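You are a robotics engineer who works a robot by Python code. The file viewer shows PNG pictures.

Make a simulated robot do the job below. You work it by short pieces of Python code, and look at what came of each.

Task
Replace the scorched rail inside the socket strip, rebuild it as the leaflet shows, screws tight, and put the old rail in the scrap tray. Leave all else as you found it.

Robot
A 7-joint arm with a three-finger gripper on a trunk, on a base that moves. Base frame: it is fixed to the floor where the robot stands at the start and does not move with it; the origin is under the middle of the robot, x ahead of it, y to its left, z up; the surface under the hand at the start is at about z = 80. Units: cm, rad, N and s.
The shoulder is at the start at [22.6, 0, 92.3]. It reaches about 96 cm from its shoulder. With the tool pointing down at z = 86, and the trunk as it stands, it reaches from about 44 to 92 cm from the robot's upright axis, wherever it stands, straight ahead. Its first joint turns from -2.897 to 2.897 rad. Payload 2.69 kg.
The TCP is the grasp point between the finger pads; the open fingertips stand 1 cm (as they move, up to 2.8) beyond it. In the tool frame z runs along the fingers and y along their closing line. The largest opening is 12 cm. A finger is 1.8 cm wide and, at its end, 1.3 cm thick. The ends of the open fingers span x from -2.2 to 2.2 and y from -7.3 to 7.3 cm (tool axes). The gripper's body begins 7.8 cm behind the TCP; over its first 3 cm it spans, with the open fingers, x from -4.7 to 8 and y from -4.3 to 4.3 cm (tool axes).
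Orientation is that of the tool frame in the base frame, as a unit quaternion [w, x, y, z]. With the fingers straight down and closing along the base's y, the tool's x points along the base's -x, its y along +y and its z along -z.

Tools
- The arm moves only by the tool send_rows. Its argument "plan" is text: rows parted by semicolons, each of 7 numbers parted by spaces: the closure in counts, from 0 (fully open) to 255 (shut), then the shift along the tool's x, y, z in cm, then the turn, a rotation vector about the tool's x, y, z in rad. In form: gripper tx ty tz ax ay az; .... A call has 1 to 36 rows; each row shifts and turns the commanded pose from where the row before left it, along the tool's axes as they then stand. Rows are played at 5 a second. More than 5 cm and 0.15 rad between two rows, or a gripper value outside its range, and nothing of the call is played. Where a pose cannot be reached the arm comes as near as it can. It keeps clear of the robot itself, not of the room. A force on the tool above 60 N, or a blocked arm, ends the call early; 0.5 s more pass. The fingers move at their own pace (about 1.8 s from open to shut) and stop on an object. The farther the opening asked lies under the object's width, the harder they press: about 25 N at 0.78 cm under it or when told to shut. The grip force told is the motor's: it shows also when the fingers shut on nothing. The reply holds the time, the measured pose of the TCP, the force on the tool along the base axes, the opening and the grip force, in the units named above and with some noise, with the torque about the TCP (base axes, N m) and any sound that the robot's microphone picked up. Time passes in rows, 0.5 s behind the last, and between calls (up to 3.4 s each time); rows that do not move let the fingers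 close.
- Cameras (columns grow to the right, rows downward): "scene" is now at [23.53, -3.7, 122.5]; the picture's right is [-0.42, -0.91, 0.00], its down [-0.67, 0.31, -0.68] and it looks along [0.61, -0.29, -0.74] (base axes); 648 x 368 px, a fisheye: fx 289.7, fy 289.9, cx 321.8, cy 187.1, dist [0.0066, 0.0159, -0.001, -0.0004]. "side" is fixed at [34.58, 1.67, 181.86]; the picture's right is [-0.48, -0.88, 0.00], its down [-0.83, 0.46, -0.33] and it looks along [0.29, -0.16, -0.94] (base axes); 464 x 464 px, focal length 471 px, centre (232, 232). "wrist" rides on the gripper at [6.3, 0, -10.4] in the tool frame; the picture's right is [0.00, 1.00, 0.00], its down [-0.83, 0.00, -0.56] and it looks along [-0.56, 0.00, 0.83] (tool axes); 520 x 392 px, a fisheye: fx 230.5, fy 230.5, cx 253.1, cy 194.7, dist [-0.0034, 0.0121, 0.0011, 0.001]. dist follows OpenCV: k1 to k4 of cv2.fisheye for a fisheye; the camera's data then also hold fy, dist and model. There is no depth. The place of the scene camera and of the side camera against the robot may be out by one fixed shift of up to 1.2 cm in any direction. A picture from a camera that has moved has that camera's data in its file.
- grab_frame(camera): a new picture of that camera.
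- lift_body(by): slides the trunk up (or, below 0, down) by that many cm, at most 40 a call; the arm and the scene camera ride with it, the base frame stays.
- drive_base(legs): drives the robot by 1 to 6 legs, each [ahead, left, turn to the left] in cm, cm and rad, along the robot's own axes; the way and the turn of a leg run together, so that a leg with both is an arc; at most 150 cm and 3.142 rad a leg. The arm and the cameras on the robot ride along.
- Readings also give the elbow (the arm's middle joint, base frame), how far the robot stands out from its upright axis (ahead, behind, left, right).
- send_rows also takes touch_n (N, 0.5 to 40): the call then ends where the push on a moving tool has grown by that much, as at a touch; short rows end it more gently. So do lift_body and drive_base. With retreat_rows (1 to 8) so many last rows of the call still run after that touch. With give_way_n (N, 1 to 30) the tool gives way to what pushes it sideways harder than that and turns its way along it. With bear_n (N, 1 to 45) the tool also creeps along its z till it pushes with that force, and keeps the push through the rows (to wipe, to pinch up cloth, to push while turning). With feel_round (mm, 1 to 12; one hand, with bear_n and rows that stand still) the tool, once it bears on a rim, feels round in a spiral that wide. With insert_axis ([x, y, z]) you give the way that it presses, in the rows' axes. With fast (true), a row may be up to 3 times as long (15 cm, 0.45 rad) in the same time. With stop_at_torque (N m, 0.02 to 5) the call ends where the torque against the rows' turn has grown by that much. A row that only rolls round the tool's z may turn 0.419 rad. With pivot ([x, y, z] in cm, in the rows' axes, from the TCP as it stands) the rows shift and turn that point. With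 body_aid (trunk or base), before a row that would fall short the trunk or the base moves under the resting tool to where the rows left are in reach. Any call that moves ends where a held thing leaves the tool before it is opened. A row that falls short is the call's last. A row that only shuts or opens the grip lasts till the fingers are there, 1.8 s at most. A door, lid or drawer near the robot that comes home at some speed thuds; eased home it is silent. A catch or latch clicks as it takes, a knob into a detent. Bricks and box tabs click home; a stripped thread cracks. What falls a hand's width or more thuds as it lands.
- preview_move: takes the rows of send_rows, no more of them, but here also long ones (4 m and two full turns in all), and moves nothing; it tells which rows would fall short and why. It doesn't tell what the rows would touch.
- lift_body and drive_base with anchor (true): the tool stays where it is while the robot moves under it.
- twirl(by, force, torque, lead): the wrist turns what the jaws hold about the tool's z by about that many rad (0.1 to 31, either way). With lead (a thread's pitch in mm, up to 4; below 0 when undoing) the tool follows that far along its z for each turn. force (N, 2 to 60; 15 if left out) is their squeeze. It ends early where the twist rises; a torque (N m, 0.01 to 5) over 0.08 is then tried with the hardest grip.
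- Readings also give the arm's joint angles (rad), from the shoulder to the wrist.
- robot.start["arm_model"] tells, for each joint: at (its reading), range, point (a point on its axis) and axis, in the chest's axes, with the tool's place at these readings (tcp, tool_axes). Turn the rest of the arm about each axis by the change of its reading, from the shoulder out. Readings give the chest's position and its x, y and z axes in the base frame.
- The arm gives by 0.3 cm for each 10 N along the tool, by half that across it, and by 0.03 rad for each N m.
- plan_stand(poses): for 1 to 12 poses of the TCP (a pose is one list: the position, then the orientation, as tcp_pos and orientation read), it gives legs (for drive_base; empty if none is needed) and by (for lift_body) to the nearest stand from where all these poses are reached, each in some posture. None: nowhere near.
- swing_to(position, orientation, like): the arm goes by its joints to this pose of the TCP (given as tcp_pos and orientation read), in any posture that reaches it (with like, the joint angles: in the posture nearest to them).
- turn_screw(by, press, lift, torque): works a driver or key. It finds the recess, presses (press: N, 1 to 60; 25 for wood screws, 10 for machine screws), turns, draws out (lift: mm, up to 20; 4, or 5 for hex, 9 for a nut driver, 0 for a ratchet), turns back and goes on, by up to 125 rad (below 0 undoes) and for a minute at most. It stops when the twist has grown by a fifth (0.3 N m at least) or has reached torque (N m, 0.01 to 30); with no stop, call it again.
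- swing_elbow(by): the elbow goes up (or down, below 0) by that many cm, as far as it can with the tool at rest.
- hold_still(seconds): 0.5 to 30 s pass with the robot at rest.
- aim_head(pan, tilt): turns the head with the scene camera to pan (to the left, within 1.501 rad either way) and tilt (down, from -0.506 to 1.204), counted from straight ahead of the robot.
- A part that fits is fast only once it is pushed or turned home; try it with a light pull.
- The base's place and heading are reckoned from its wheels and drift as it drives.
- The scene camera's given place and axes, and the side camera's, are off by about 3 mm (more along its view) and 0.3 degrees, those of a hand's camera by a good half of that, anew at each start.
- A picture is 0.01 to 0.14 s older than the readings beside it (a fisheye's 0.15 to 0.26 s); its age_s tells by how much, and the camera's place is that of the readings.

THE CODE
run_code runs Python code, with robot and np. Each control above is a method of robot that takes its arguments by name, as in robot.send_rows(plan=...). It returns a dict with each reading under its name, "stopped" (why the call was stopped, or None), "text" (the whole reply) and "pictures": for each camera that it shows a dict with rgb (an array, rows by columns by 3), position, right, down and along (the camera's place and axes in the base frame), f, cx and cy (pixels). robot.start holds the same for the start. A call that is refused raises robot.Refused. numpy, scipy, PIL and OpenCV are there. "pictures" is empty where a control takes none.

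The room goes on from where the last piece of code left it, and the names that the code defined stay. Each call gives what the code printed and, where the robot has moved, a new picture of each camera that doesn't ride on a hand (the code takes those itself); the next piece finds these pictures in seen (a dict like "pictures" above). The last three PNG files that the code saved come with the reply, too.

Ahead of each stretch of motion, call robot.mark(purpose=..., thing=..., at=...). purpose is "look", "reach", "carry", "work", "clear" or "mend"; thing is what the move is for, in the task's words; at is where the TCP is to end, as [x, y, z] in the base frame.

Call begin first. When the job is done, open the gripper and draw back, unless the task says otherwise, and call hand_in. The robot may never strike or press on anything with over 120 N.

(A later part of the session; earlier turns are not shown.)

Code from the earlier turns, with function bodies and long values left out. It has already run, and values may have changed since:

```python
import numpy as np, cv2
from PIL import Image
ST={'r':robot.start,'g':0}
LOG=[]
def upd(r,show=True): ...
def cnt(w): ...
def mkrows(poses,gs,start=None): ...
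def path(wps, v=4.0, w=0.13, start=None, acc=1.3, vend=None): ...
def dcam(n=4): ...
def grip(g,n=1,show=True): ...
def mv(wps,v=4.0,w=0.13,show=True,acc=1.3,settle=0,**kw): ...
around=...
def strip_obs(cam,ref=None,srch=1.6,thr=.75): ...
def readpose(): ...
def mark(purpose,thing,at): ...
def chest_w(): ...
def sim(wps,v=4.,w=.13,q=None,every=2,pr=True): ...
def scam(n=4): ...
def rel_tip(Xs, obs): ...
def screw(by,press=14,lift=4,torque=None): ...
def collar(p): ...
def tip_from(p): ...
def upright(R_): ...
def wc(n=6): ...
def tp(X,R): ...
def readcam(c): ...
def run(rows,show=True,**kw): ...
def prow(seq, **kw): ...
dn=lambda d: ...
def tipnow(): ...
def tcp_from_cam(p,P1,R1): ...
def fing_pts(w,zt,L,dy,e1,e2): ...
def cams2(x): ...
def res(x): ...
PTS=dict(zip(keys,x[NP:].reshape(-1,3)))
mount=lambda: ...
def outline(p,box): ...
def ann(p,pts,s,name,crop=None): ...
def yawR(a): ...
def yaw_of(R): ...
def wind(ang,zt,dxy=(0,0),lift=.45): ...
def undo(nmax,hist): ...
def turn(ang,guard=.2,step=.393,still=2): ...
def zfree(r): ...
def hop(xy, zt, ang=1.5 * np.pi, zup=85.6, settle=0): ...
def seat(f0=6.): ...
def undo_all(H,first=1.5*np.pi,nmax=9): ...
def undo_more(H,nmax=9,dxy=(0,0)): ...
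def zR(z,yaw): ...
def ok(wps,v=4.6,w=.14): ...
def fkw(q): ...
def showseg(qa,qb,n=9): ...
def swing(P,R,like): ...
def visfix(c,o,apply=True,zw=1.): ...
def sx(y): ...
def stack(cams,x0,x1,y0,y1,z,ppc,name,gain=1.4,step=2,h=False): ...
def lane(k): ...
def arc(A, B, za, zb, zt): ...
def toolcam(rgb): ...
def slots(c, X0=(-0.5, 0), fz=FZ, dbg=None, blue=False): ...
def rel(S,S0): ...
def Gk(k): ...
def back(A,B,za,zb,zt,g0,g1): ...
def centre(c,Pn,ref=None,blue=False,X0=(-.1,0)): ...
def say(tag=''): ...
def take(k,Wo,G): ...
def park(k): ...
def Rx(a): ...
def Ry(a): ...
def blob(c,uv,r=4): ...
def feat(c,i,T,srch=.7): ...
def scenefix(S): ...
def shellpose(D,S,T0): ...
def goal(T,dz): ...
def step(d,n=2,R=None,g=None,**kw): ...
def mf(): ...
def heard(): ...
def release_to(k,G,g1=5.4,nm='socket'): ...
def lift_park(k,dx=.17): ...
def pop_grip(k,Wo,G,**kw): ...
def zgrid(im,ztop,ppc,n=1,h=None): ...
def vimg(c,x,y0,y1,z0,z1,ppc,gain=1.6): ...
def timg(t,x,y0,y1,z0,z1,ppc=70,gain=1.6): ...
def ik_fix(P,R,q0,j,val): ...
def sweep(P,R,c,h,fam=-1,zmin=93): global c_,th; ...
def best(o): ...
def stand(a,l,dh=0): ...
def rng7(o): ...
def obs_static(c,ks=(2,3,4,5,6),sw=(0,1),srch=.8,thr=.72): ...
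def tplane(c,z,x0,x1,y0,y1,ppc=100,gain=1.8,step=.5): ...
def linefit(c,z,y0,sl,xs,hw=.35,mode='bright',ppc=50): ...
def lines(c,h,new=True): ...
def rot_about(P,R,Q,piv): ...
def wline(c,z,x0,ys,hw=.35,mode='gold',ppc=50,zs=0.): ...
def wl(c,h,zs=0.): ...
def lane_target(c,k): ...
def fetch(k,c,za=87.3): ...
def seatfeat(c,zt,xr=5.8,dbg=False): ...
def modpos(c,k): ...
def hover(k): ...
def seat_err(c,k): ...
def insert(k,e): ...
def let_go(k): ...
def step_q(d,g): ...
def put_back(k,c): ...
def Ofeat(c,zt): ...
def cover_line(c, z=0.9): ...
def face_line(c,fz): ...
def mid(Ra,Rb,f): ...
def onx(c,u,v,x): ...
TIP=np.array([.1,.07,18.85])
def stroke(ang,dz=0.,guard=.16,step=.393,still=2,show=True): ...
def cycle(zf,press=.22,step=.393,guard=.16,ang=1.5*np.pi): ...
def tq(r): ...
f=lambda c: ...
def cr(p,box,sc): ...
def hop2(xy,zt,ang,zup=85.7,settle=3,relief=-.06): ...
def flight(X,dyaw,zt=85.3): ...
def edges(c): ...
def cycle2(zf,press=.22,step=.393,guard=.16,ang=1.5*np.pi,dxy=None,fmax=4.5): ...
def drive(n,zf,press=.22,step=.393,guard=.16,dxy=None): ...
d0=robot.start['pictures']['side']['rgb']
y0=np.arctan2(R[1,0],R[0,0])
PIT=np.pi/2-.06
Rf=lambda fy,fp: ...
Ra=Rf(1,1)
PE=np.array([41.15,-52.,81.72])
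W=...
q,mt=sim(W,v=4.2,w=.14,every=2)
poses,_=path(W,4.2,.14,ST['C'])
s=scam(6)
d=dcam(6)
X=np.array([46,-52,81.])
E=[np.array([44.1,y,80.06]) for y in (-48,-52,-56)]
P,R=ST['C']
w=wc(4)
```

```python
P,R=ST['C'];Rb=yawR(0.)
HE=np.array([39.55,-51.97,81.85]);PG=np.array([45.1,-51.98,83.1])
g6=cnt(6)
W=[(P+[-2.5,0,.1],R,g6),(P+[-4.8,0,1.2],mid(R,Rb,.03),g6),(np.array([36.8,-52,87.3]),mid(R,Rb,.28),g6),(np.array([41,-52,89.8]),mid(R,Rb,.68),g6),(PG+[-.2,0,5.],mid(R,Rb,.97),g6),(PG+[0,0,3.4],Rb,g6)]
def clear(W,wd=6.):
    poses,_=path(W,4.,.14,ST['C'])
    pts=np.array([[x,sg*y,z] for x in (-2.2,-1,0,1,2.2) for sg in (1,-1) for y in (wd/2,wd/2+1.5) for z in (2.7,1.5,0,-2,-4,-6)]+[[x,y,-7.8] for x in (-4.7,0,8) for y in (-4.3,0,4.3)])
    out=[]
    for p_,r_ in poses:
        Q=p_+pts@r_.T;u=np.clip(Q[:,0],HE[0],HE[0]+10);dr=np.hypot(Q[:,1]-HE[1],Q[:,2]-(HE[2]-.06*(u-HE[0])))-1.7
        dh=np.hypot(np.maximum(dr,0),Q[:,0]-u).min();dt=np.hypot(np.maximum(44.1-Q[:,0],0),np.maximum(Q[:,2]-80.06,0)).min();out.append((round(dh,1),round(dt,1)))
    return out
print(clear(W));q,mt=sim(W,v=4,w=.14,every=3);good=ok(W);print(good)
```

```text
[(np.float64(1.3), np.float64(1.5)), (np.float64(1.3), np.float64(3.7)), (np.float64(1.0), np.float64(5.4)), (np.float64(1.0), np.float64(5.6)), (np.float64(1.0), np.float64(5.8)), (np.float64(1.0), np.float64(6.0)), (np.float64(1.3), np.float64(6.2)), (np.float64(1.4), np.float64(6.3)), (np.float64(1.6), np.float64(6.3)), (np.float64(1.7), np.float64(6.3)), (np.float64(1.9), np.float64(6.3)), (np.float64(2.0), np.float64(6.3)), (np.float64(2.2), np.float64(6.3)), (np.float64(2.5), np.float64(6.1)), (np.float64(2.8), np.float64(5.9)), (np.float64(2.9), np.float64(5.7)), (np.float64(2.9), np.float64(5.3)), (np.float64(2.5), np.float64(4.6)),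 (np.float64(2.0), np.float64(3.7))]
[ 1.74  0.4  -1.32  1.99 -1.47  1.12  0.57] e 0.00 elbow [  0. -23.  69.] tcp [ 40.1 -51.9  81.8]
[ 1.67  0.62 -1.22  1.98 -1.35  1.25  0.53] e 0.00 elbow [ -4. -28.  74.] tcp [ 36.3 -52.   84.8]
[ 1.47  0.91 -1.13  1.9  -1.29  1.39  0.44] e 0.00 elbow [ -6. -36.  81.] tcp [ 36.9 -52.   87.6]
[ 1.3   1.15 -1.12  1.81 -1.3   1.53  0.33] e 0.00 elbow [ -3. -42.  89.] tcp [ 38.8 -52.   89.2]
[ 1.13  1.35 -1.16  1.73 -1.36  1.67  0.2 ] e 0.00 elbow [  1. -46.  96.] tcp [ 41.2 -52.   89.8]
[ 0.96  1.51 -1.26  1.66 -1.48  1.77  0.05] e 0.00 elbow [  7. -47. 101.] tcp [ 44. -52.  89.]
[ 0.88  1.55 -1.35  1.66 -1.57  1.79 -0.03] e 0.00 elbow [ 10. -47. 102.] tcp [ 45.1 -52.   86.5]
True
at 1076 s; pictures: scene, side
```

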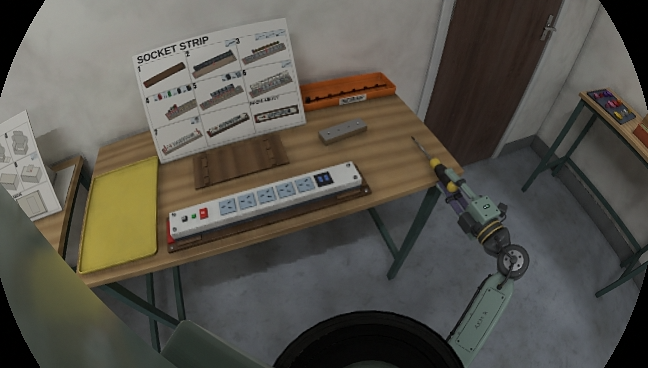

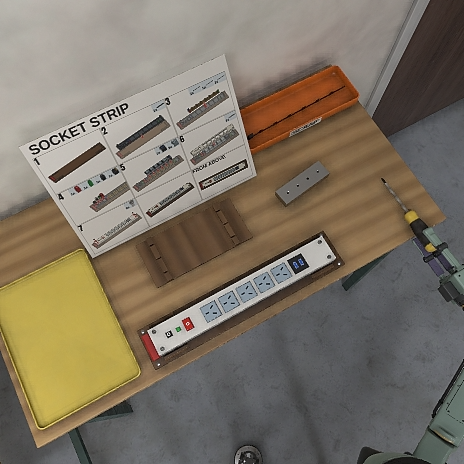

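```python
W=[(P+[-2.8,0,0],R,g6),(P+[-5.4,0,.9],mid(R,Rb,.03),g6),(np.array([36.2,-52,87.3]),mid(R,Rb,.28),g6),(np.array([40.8,-52,89.8]),mid(R,Rb,.68),g6),(PG+[-.2,0,5.],mid(R,Rb,.97),g6),(PG+[0,0,3.4],Rb,g6)]
mark('clear','screwdriver',P)
grip(g6,1)
w=wc(3);s=scam(3);d=dcam(3);X=np.array([46,-52,81.])
Image.fromarray(np.hstack([cv2.resize(w['rgb'][40:260,150:370],None,fx=3,fy=3,interpolation=cv2.INTER_CUBIC),around(s,X,55,6),around(d,X,55,6)])).save('a.png')
```

```text
t 1076.7 tcp [40.33, -52.73, 81.72] q [0.477, -0.509, 0.52, -0.493] F [0.2, 0.5, 0.0] T [0.01, 0.02, 0.02] w 5.93 gf 0.7 stop: None
    mean force: [-0.11, -0.23, 0.25]
    joint angles: [1.702, 0.412, -1.312, 1.977, -1.471, 1.093, 0.572]
    joints allow a turn about the tool's z of: [2.443, -3.491]
    stops so far: 1, the hardest at 64 N
crop (384, 115) 6
crop (360, 170) 6
at 1077 s; pictures: scene, side, a.png
```

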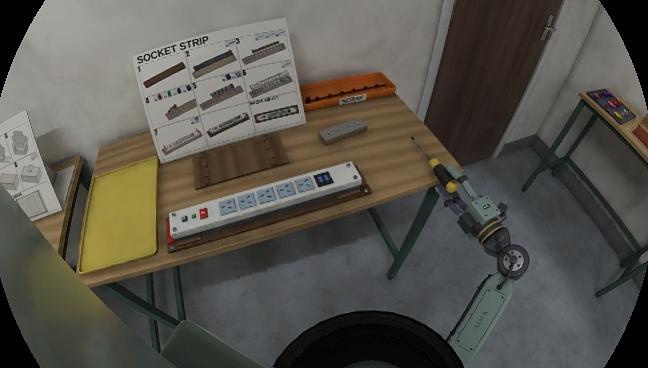

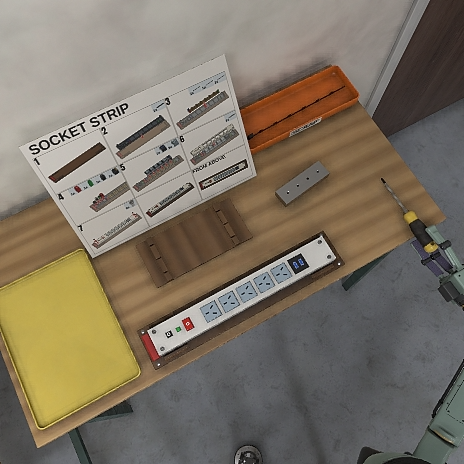

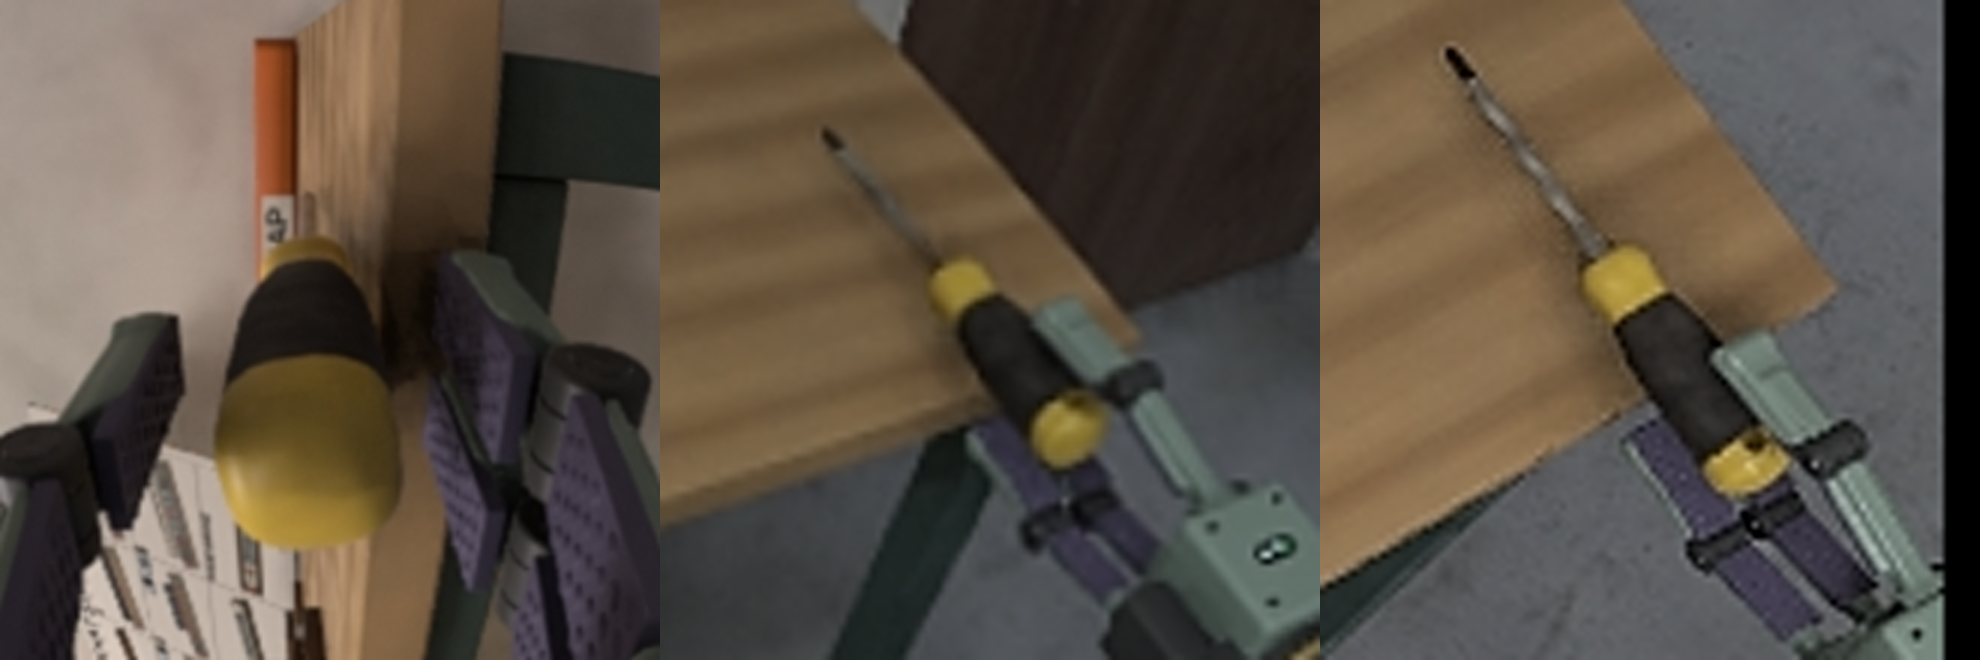

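```python
PG=np.array([45.6,-51.98,83.1]);W[-2]=(PG+[-.2,0,5.],W[-2][1],g6);W[-1]=(PG+[0,0,3.4],Rb,g6)
mark('reach','screwdriver',PG)
r=mv(W,v=4,w=.14,settle=3)
w=wc(4);s=scam(4);d=dcam(4)
pts=[np.array([39.55,-51.97,81.85]),np.array([45.6,-51.98,81.5]),np.array([49.5,-52,81.3]),np.array([59.85,-52.08,80.4])]
Image.fromarray(np.hstack([around(w,pts[1]+[3,0,0],150,3,marks=pts),around(s,pts[1],56,8,marks=pts)[:896,:896][np.r_[0:896,0:4]]])).save('a.png')
```

```text
t 1081.2 tcp [44.98, -53.25, 86.59] q [-0.003, 1.0, -0.009, 0.001] F [1.0, 0.0, -0.3] T [-0.01, 0.0, 0.01] w 5.93 gf 0.1 stop: None
    mean force: [0.19, -0.27, -0.22]
    joint angles: [0.876, 1.59, -1.396, 1.634, -1.536, 1.742, -0.044]
    joints allow a turn about the tool's z of: [2.967, -2.967]
    stops so far: 1, the hardest at 64 N
    resid [ 0.13 -0.17  0.03] [ 4.9 -1.4  6.7]
crop (102, -49) 3
crop (384, 115) 8
at 1081 s; pictures: scene, side, a.png
```

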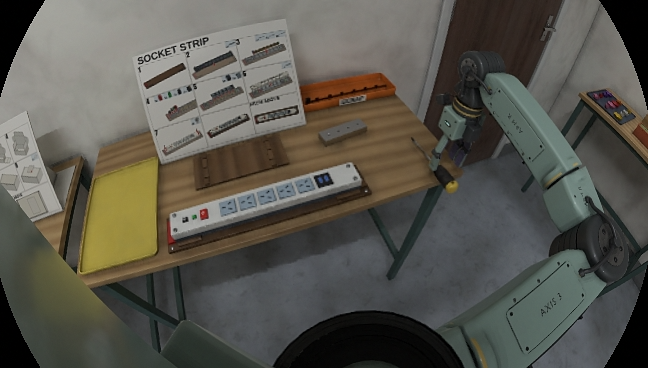

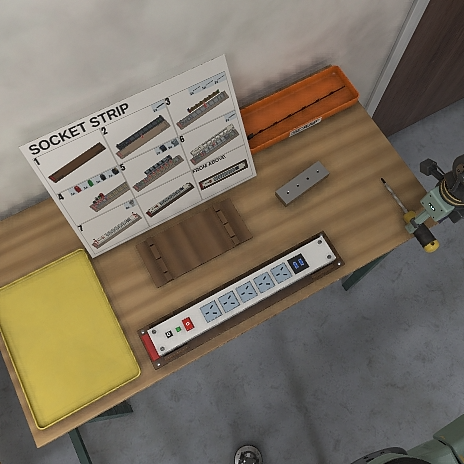

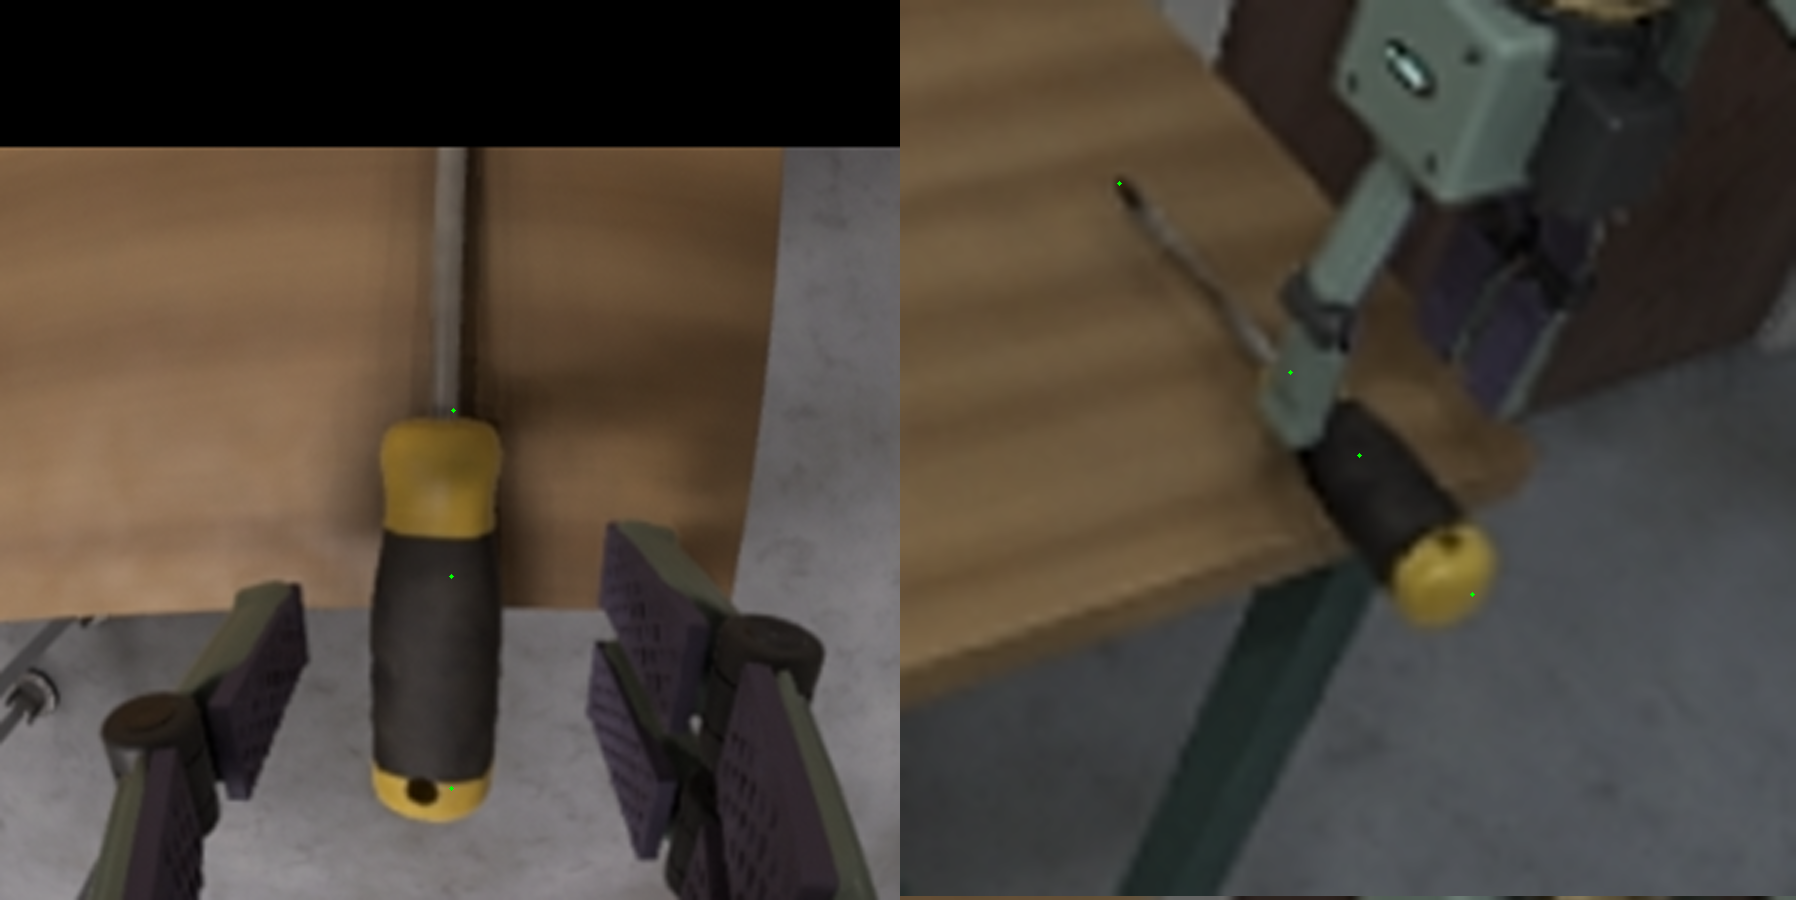

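```python
PG=np.array([44.95,-51.52,83.2]);Rg=yawR(-.035)
mark('reach','screwdriver',PG)
r=mv([(PG+[0,0,1.6],Rg,cnt(5.2)),(PG,Rg,cnt(4.8))],v=1.5,w=.1,settle=1)
grip(cnt(2.6),2)
w=wc(3);Image.fromarray(cv2.resize(w['rgb'][0:330,130:380],None,fx=3,fy=3,interpolation=cv2.INTER_CUBIC)).save('a.png')
print(readpose()[0])
```

```text
t 1082.5 tcp [44.28, -52.57, 83.2] q [-0.003, 1.0, -0.025, 0.001] F [0.4, -0.6, 0.0] T [-0.01, 0.0, -0.04] w 4.83 gf 0.0 stop: None
    joint angles: [0.906, 1.548, -1.442, 1.681, -1.574, 1.698, 0.002]
    joints allow a turn about the tool's z of: [2.967, -2.967]
    stops so far: 1, the hardest at 64 N
    resid [ 0.08 -0.09 -0.02] [ 4.7 -2.2  8.9]
t 1083.9 tcp [44.29, -52.58, 83.21] q [-0.003, 1.0, -0.025, 0.001] F [1.0, -1.1, -0.1] T [-0.01, -0.01, -0.01] w 3.33 gf 19.4 stop: None
    mean force: [-0.03, -0.29, 0.1]
    joint angles: [0.906, 1.548, -1.442, 1.679, -1.576, 1.698, 0.002]
    joints allow a turn about the tool's z of: [2.967, -2.967]
    stops so far: 1, the hardest at 64 N
[ 45.038 -51.623  83.188]
at 1084 s; pictures: scene, side, a.png
```

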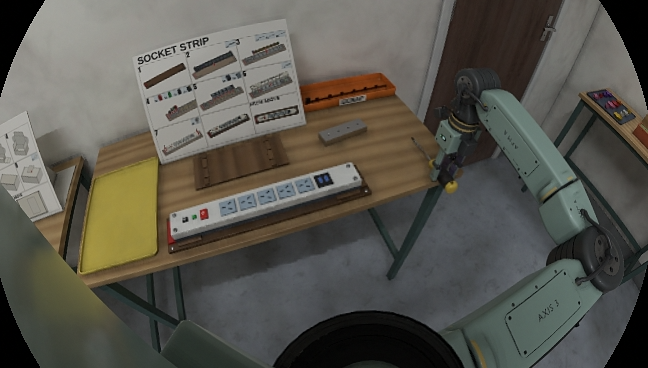

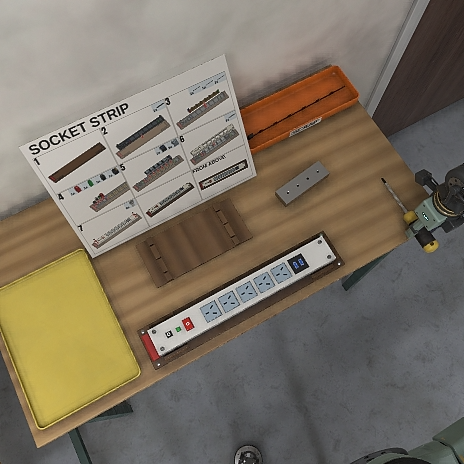

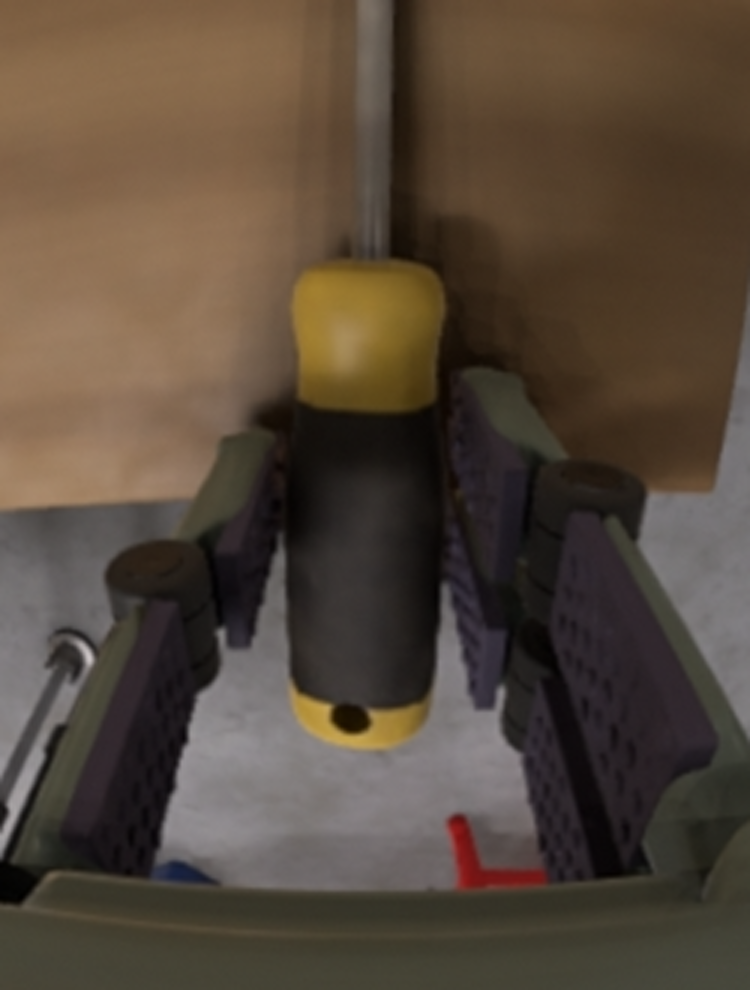

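```python
PT=np.array([54.25,-51.7,83.2]);Rt=yawR(.345)
mark('carry','screwdriver',PT)
W=[(PG+[.4,0,1.6],Rg),((PG+PT)/2+[0,0,2.4],mid(Rg,Rt,.5)),(PT+[-.3,0,1.7],Rt),(PT+[0,0,.6],Rt)]
print(ok(W));r=mv(W,v=3,w=.12)
r=mv([(PT+[0,0,-.15],Rt)],v=.2,w=.1,touch_n=1.5)
w=wc(3);d=dcam(3);print(readpose()[0])
Image.fromarray(np.hstack([cv2.resize(d0[130:270,310:450],None,fx=6,fy=6,interpolation=cv2.INTER_CUBIC),cv2.resize(d['rgb'][130:270,310:450],None,fx=6,fy=6,interpolation=cv2.INTER_CUBIC)])).save('a.png')
```

```text
True
t 1085.7 tcp [53.6, -53.07, 83.85] q [-0.003, 0.987, 0.163, -0.001] F [0.5, 0.6, -0.9] T [0.02, 0.04, -0.01] w 3.33 gf 19.1 stop: None
    joint angles: [0.642, 1.581, -1.454, 1.386, -1.576, 1.688, -0.407]
    joints allow a turn about the tool's z of: [3.316, -2.443]
    stops so far: 1, the hardest at 64 N
    resid [ 0.09 -0.16  0.02] [4.9 1.6 7.5]
t 1087.7 tcp [53.5, -53.02, 83.18] q [-0.003, 0.987, 0.163, 0.0] F [-0.2, -0.4, -0.8] T [0.01, 0.02, 0.0] w 3.33 gf 18.9 stop: stopped in row 7: the force on the tool changed by as much as was asked; the commanded pose now lies on the row's line, as far along as the tool got
    joint angles: [0.646, 1.573, -1.463, 1.393, -1.583, 1.679, -0.403]
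    joints allow a turn about the tool's z of: [3.316, -2.443]
    stops so far: 1, the hardest at 64 N
    stopped in row 7: the force on the tool changed by as much as was asked; the commanded pose now lies on the row's line, as far along as the tool got
[ 54.241 -51.775  83.221]
at 1088 s; pictures: scene, side, a.png
```

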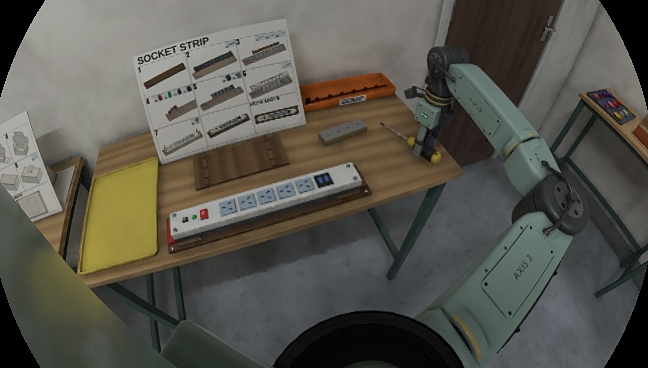

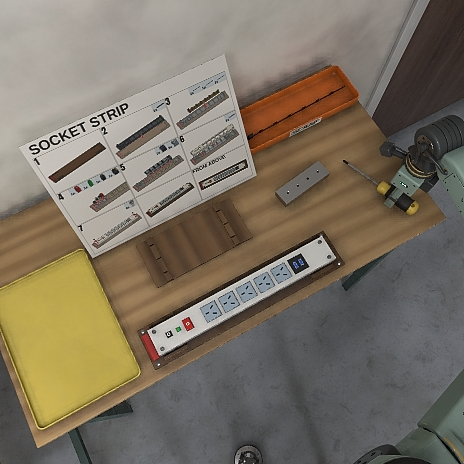

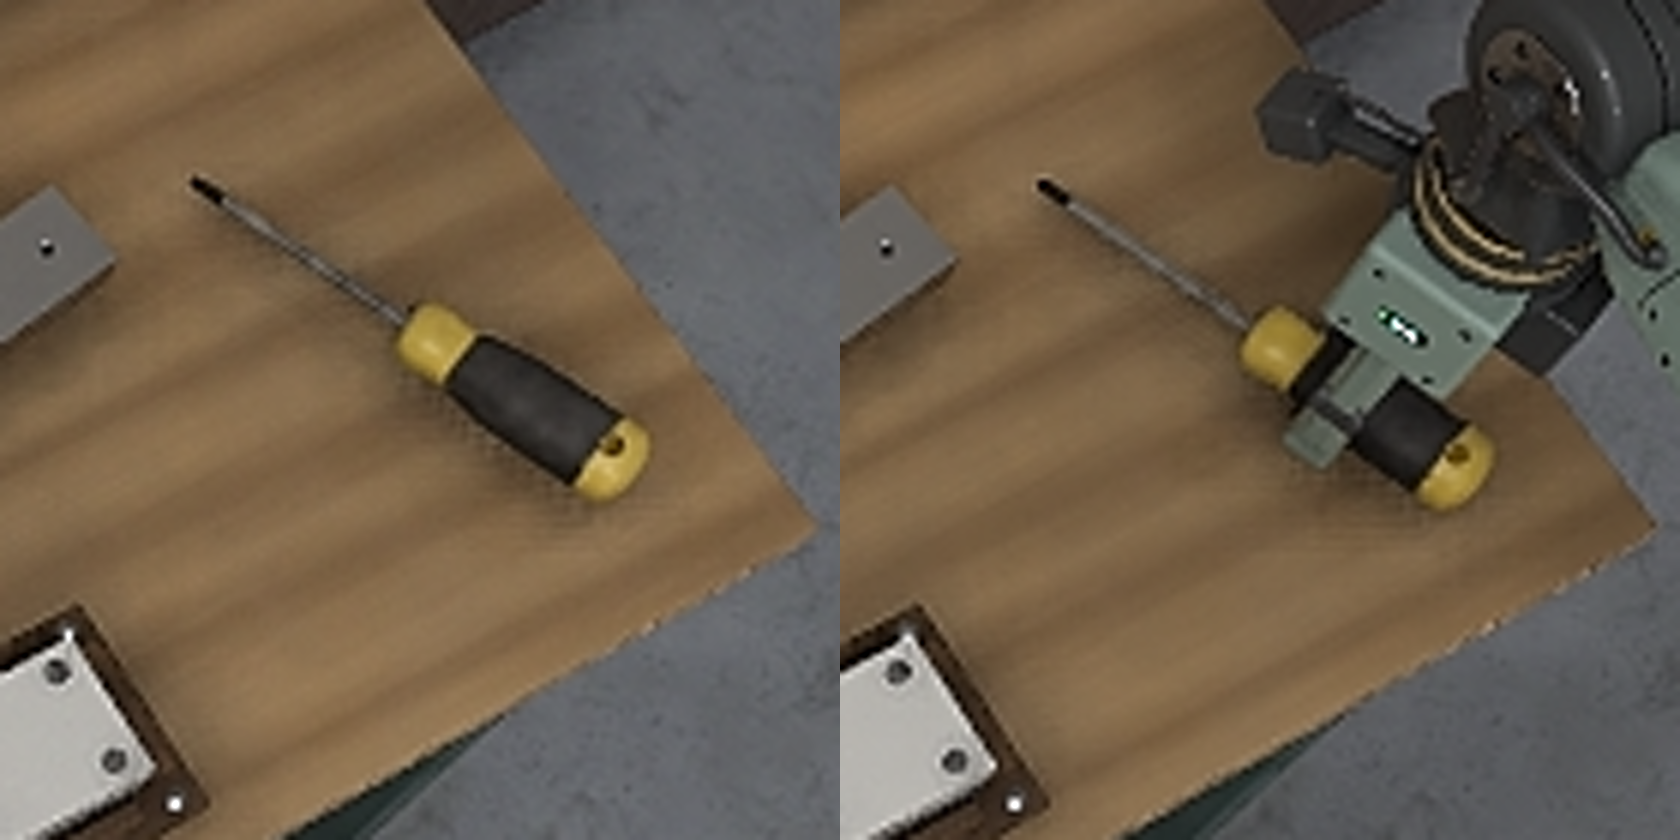

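```python
print({k:np.round(v,2).tolist() for k,v in PTS.items() if k.startswith('m')})
for i in list(range(257,263))+list(range(264,268))+list(range(142,147))+list(range(198,203)):
    l=LOG[i];print(i,l['time_s'],l['tcp_pos'],'F',l.get('mean force',l['wrist_force']),'T',l['torque'],'w',l['gripper_width'],l.get('heard'),(l['stopped'] or '')[:50])
```

```text
{'m0': [50.59, 7.6, 84.44], 'm1': [50.62, 3.16, 84.48], 'm2': [50.61, -2.24, 84.73], 'm3': [50.62, -6.37, 84.72], 'm4': [50.63, -10.49, 84.71], 'm5': [50.65, -14.67, 84.7], 'm6': [50.67, -18.85, 84.68], 'm7': [50.68, -23.03, 84.68]}
257 744.5 [57.58, -24.05, 84.18] F [1.89, -0.36, 0.66] T [-0.05, -0.08, 0.01] w 4.4 None 
258 747.2 [50.65, -23.87, 88.31] F [0.02, -0.26, -0.36] T [0.0, -0.02, -0.01] w 4.4 None 
259 749.1 [50.63, -23.95, 85.72] F [-0.6, -0.4, -0.4] T [0.03, -0.02, 0.0] w 4.4 None 
260 750.8 [50.6, -23.87, 85.63] F [0.71, 1.91, 9.56] T [0.0, 0.25, 0.02] w 4.4 snap 
261 751.5 [50.6, -23.99, 85.35] F [-1.1, 0.2, -0.3] T [0.02, -0.02, 0.0] w 5.1 None 
262 754.2 [57.82, -18.87, 84.2] F [0.11, 0.04, 0.01] T [0.0, 0.03, 0.03] w 5.1 None 
264 757.9 [50.89, -19.62, 88.32] F [-0.11, 0.08, -0.19] T [-0.03, 0.02, 0.0] w 4.39 None 
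265 759.8 [50.75, -19.73, 85.93] F [0.4, -0.5, 0.3] T [0.01, -0.04, 0.02] w 4.39 None 
266 761.5 [50.72, -19.68, 85.64] F [0.09, 1.81, 7.38] T [-0.06, -0.11, -0.02] w 4.39 snap 
267 762.2 [50.72, -19.68, 85.64] F [0.3, -0.6, -0.6] T [-0.01, -0.01, 0.0] w 5.09 None 
142 572.8 [65.21, -8.34, 84.3] F [0.12, 0.19, 0.2] T [0.02, -0.01, 0.0] w 6.47 None 
143 575.2 [51.11, -2.89, 90.09] F [0.13, 0.0, 0.21] T [-0.01, 0.03, -0.01] w 6.03 None 
144 576.6 [51.03, -2.99, 85.46] F [-0.2, 0.4, 0.2] T [0.04, -0.01, 0.01] w 5.53 None 
145 577.7 [51.09, -3.03, 85.61] F [1.67, -0.7, 0.34] T [-0.02, -0.07, 0.0] w 4.38 pop 
146 578.2 [51.09, -3.02, 85.61] F [2.93, -0.54, 0.16] T [0.03, -0.11, -0.01] w 4.38 None 
198 638.6 [58.19, -3.31, 84.5] F [-0.22, -0.06, 0.2] T [-0.03, 0.03, 0.03] w 5.05 None 
199 641.1 [50.99, -11.31, 85.36] F [-0.2, 0.08, 0.15] T [0.0, 0.0, 0.0] w 5.37 None 
200 641.9 [50.79, -11.52, 85.47] F [0.0, 1.1, -0.5] T [-0.01, 0.0, -0.03] w 5.37 None 
201 642.9 [50.82, -11.41, 85.56] F [2.32, -0.8, 0.13] T [-0.04, -0.16, 0.03] w 4.41 pop 
202 644.6 [50.82, -11.44, 86.95] F [0.6, -0.5, 0.1] T [0.01, 0.0, -0.03] w 4.41 None
at 1088 s; pictures: none, as the robot has not moved
```

```python
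P,R=ST['C']
mark('clear','screwdriver',P+[0,0,5])
grip(cnt(4.8),1)
M=[np.array(PTS['m%d'%i]) for i in (7,6,5,4,3,2)]
Rp=yawR(0.)
W=[(P+[0,0,4.2],R,cnt(4.8)),(np.array([53.6,-46,90.5]),mid(R,Rp,.3),cnt(3.2)),(np.array([51.3,-30,90.8]),mid(R,Rp,.85),255),(M[0]+[0,-.3,4.9],Rp,255),(M[0]+[0,0,3.7],Rp,255)]
print(ok(W))
mark('mend','USB module of the socket strip',M[0]+[0,0,2.4])
r=mv(W,v=4,w=.12,settle=2)
w=wc(4);s=scam(4);d=dcam(4)
o=strip_obs(w);print(len(o))
if len(o)>=3: visfix(w,o,False)
Image.fromarray(np.hstack([cv2.resize(w['rgb'][0:300,100:400],None,fx=3,fy=3,interpolation=cv2.INTER_CUBIC),around(s,M[0],45,10)])).save('a.png')
Image.fromarray(np.hstack([cv2.resize(d0[130:270,310:450],None,fx=6,fy=6,interpolation=cv2.INTER_CUBIC),cv2.resize(d['rgb'][130:270,310:450],None,fx=6,fy=6,interpolation=cv2.INTER_CUBIC)])).save('b.png')
```

```text
t 1088.5 tcp [53.5, -53.02, 83.18] q [-0.003, 0.987, 0.163, 0.0] F [0.0, 0.0, 0.0] T [-0.01, -0.01, -0.03] w 4.84 gf 0.0 stop: None
    mean force: [0.05, 0.16, 0.27]
    joint angles: [0.646, 1.573, -1.461, 1.393, -1.583, 1.679, -0.403]
    joints allow a turn about the tool's z of: [3.316, -2.443]
    stops so far: 1, the hardest at 64 N
True
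t 1091.4 tcp [50.62, -24.06, 88.38] q [0.0, 1.0, -0.011, 0.001] F [-0.1, -0.8, -0.1] T [0.0, 0.01, 0.01] w 0.01 gf 19.9 stop: None
    mean force: [0.12, -0.36, -0.69]
    joint angles: [0.545, 1.742, -1.421, 2.075, -1.349, 1.616, 0.749]
    joints allow a turn about the tool's z of: [2.269, -3.665]
    stops so far: 1, the hardest at 64 N
    resid [ 0.02  0.12 -0.04] [-0.6 -1.4  1.6]
4
visual fix [ 0.184 -0.004 -0.021] turn 0.0077 e 0.19 4
crop (278, 134) 10
at 1091 s; pictures: scene, side, a.png, b.png
```

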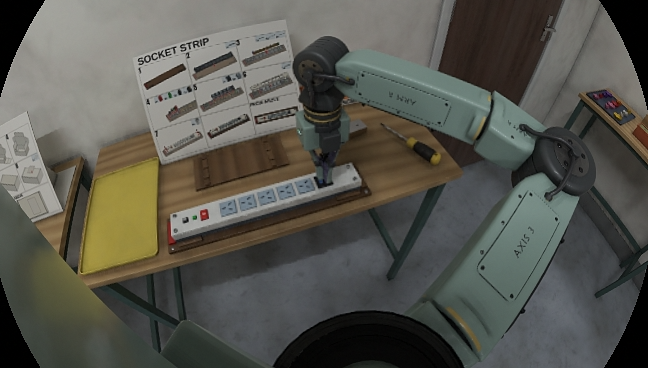

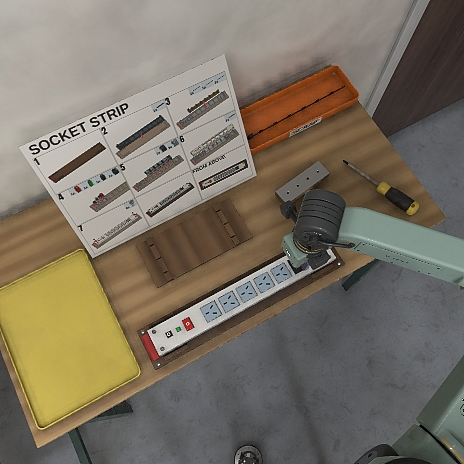

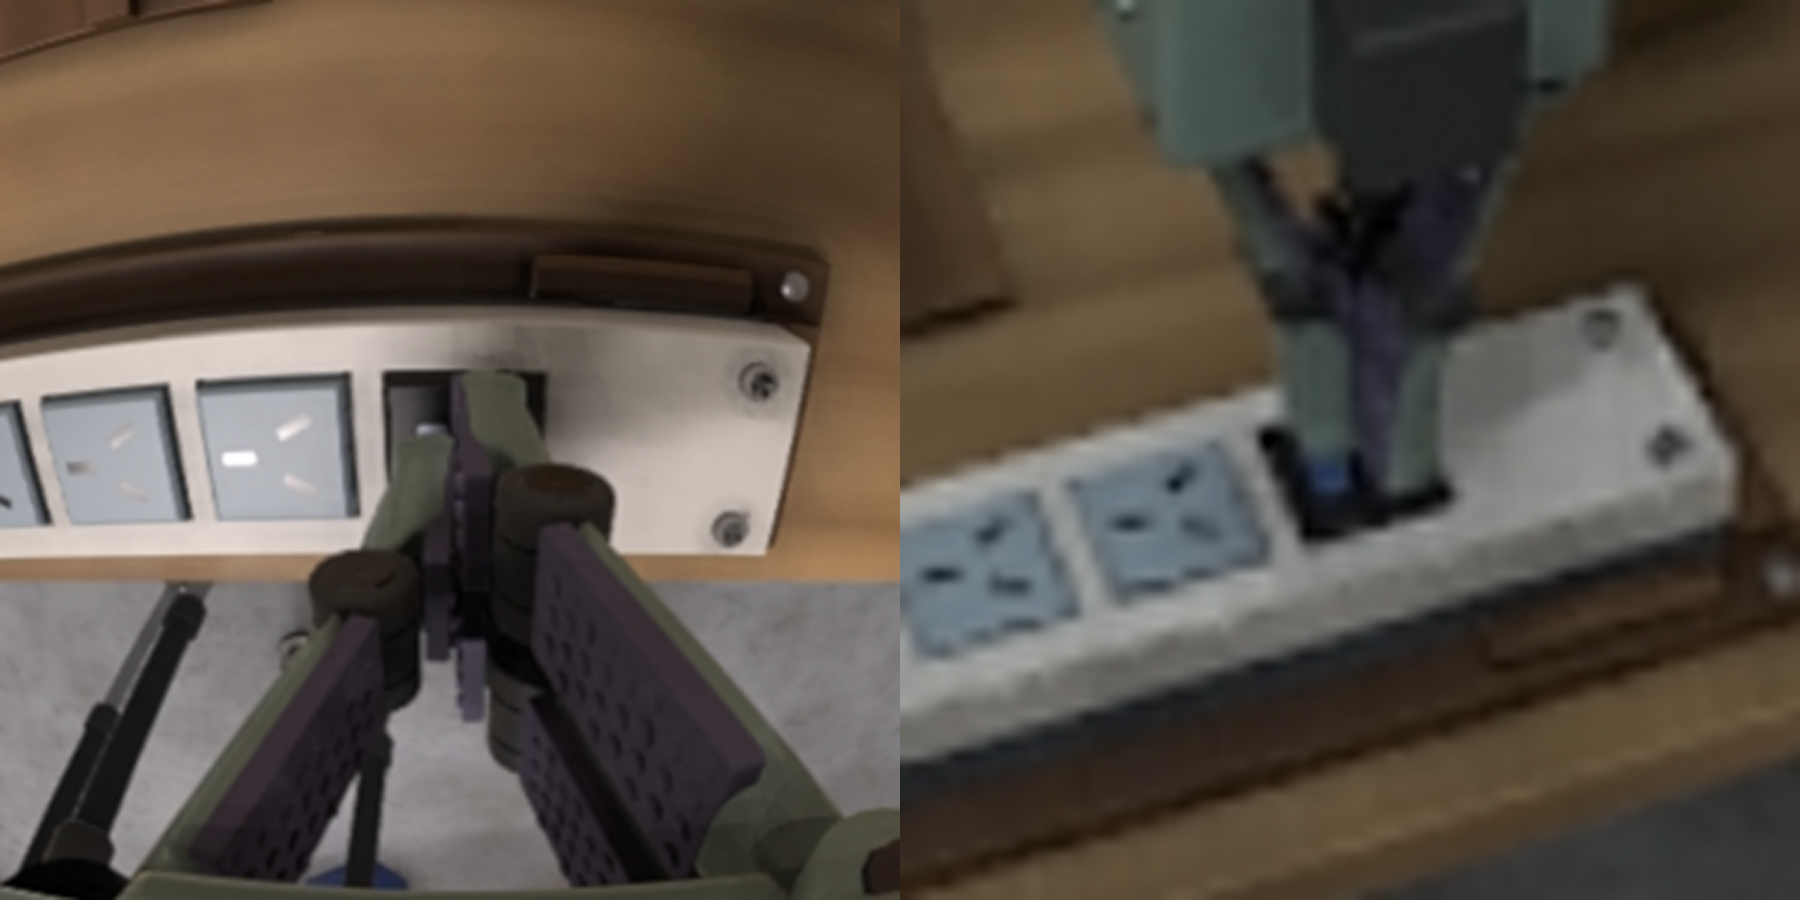

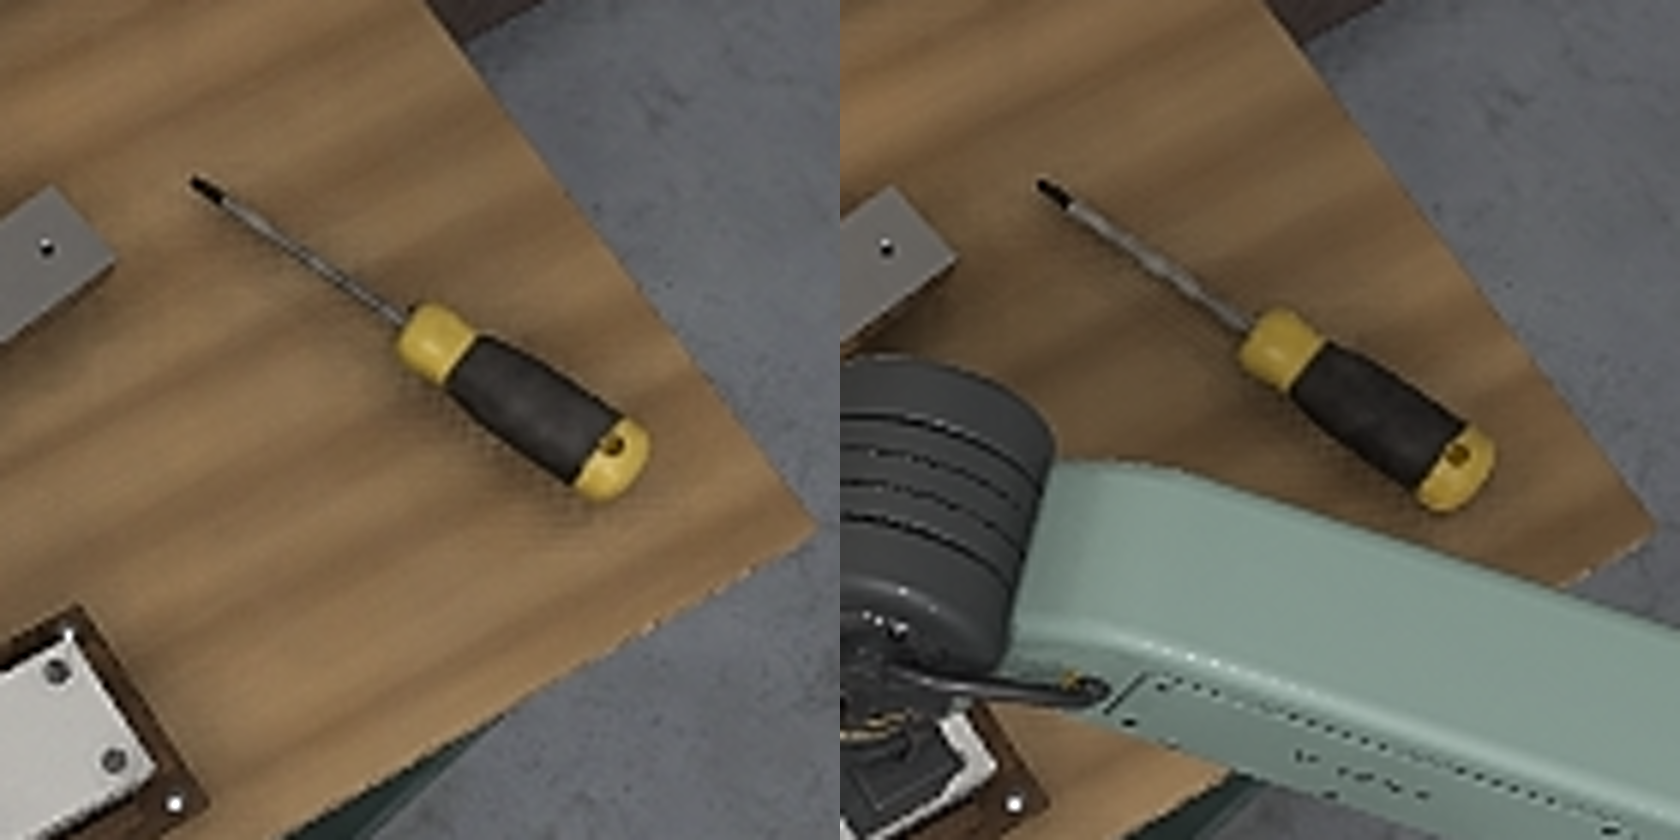

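```python
P,R=ST['C']
r=mv([(P+[-.14,-.05,-.35],R),(P+[-.14,-.05,-1.4],R)],v=.2,w=.1,touch_n=3)
print(heard(),readpose()[0])
if r['stopped']:
    F0=r['wrist_force'][2]
    r=step(np.array([0,0,-np.clip((13-F0)/33,.1,.42)]),n=3);print(heard(),ST['C'][0])
w=wc(4);Image.fromarray(cv2.resize(w['rgb'][0:300,100:400],None,fx=3,fy=3,interpolation=cv2.INTER_CUBIC)).save('a.png')
```

```text
t 1093.9 tcp [50.57, -24.14, 87.1] q [0.0, 1.0, -0.011, 0.001] F [-0.6, 0.4, 0.4] T [0.0, 0.02, -0.03] w 0.01 gf 20.0 stop: stopped in row 10: the force on the tool changed by as much as was asked; the commanded pose now lies on the row's line, as far along as the tool got
    joint angles: [0.552, 1.73, -1.442, 2.086, -1.37, 1.6, 0.749]
    joints allow a turn about the tool's z of: [2.269, -3.665]
    heard: snap
    stops so far: 1, the hardest at 64 N
    stopped in row 10: the force on the tool changed by as much as was asked; the commanded pose now lies on the row's line, as far along as the tool got
snap [ 50.674 -23.041  87.168]
 t 1094.7 P [ 50.67 -23.04  87.16] F [-0.9, -0.5, 9.0] w 0.01 ['mean force: [-0.09, -0.5, 9.59]'] None
     T [-0.03, 0.08, 0.04]
None [ 50.674 -23.041  86.786]
at 1095 s; pictures: scene, side, a.png
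```

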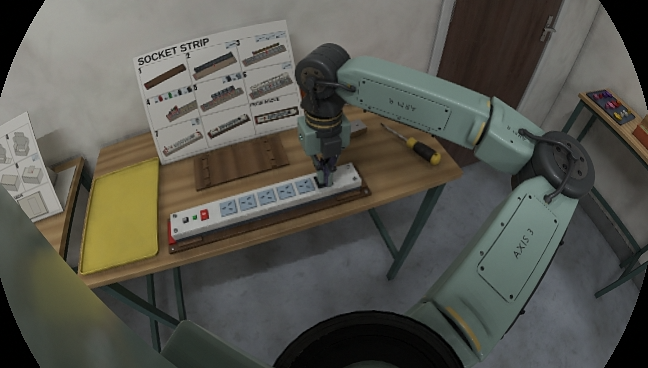

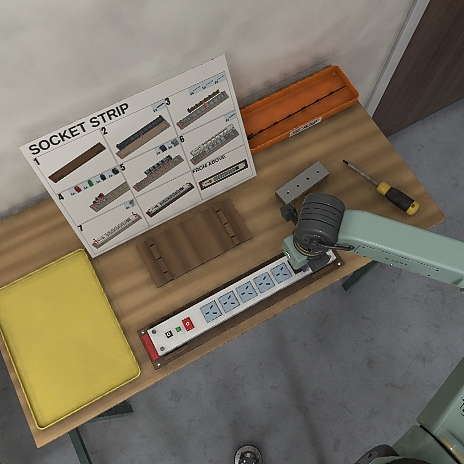

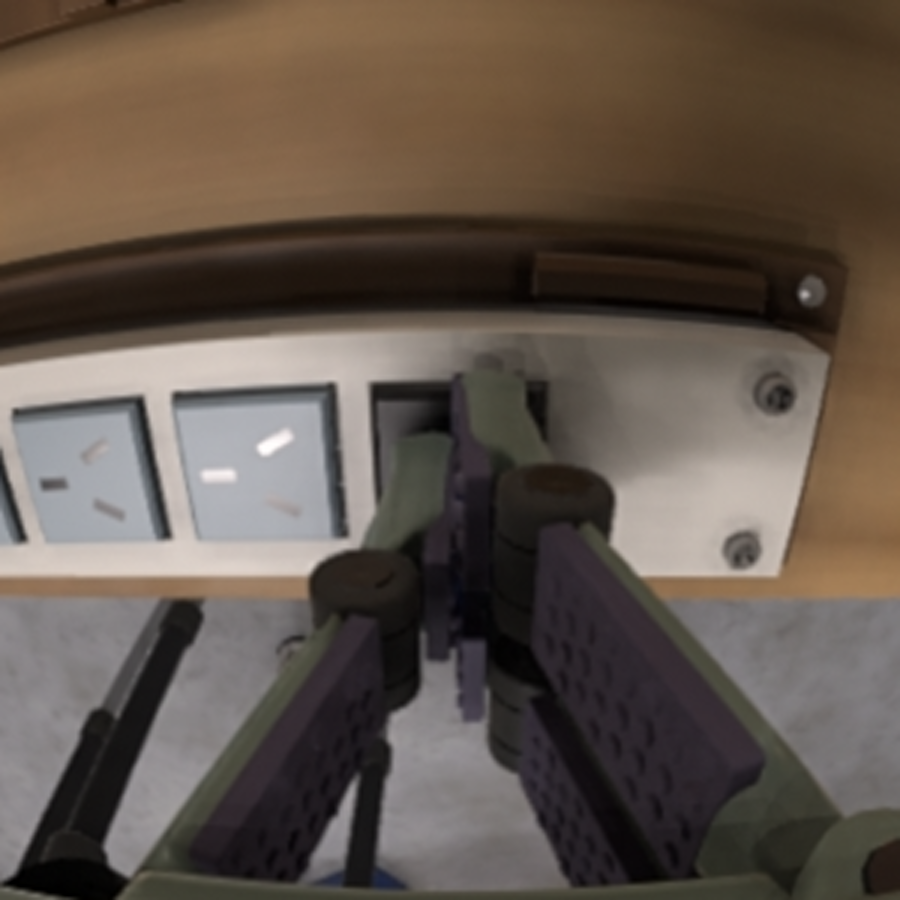

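```python
P,R=ST['C'];off=P-M[0];zp=P[2]
for k,m in enumerate(M[1:]):
    P=ST['C'][0];T=np.r_[(m+off)[:2],zp+(m[2]-M[0][2])*.5]
    mark('mend','socket module of the socket strip',T)
    pts=[P+[0,0,.7],np.r_[P[:2]+(T-P)[:2]*.15,88.1],np.r_[P[:2]+(T-P)[:2]*.55,88.3],np.r_[P[:2]+(T-P)[:2]*.93,88.0],T+[0,0,.65],T+[0,0,.25],T,T,T]
    rows=mkrows([(p_,R) for p_ in pts],[255]*len(pts),ST['C'])
    r=upd(robot.send_rows(plan='; '.join(rows)),False);ST['C']=(T,R) if not r['stopped'] else readpose()
    F=mf();print(k,r['time_s'],r['tcp_pos'],F,heard(),r['stopped'])
    if r['stopped'] or heard()=='pop' or F[2]>22: break
    zp+=np.clip((F[2]-10)/30,-.15,.15)*.7
w=wc(4);Image.fromarray(cv2.resize(w['rgb'],None,fx=3,fy=3,interpolation=cv2.INTER_CUBIC)).save('a.png')
```

```text
0 1096.6 [50.48, -20.02, 87.13] [-2.67  0.14 10.41] None None
1 1098.5 [50.79, -15.76, 87.22] [ 0.22 -0.33  8.78] None None
2 1100.4 [50.79, -11.65, 87.22] [ 0.15 -1.46 10.88] None None
3 1102.3 [50.93, -7.42, 87.13] [ 0.88  0.29 10.12] None None
4 1104.2 [50.99, -3.34, 87.19] [-0.62 -1.27 10.98] None None
at 1104 s; pictures: scene, side, a.png
```

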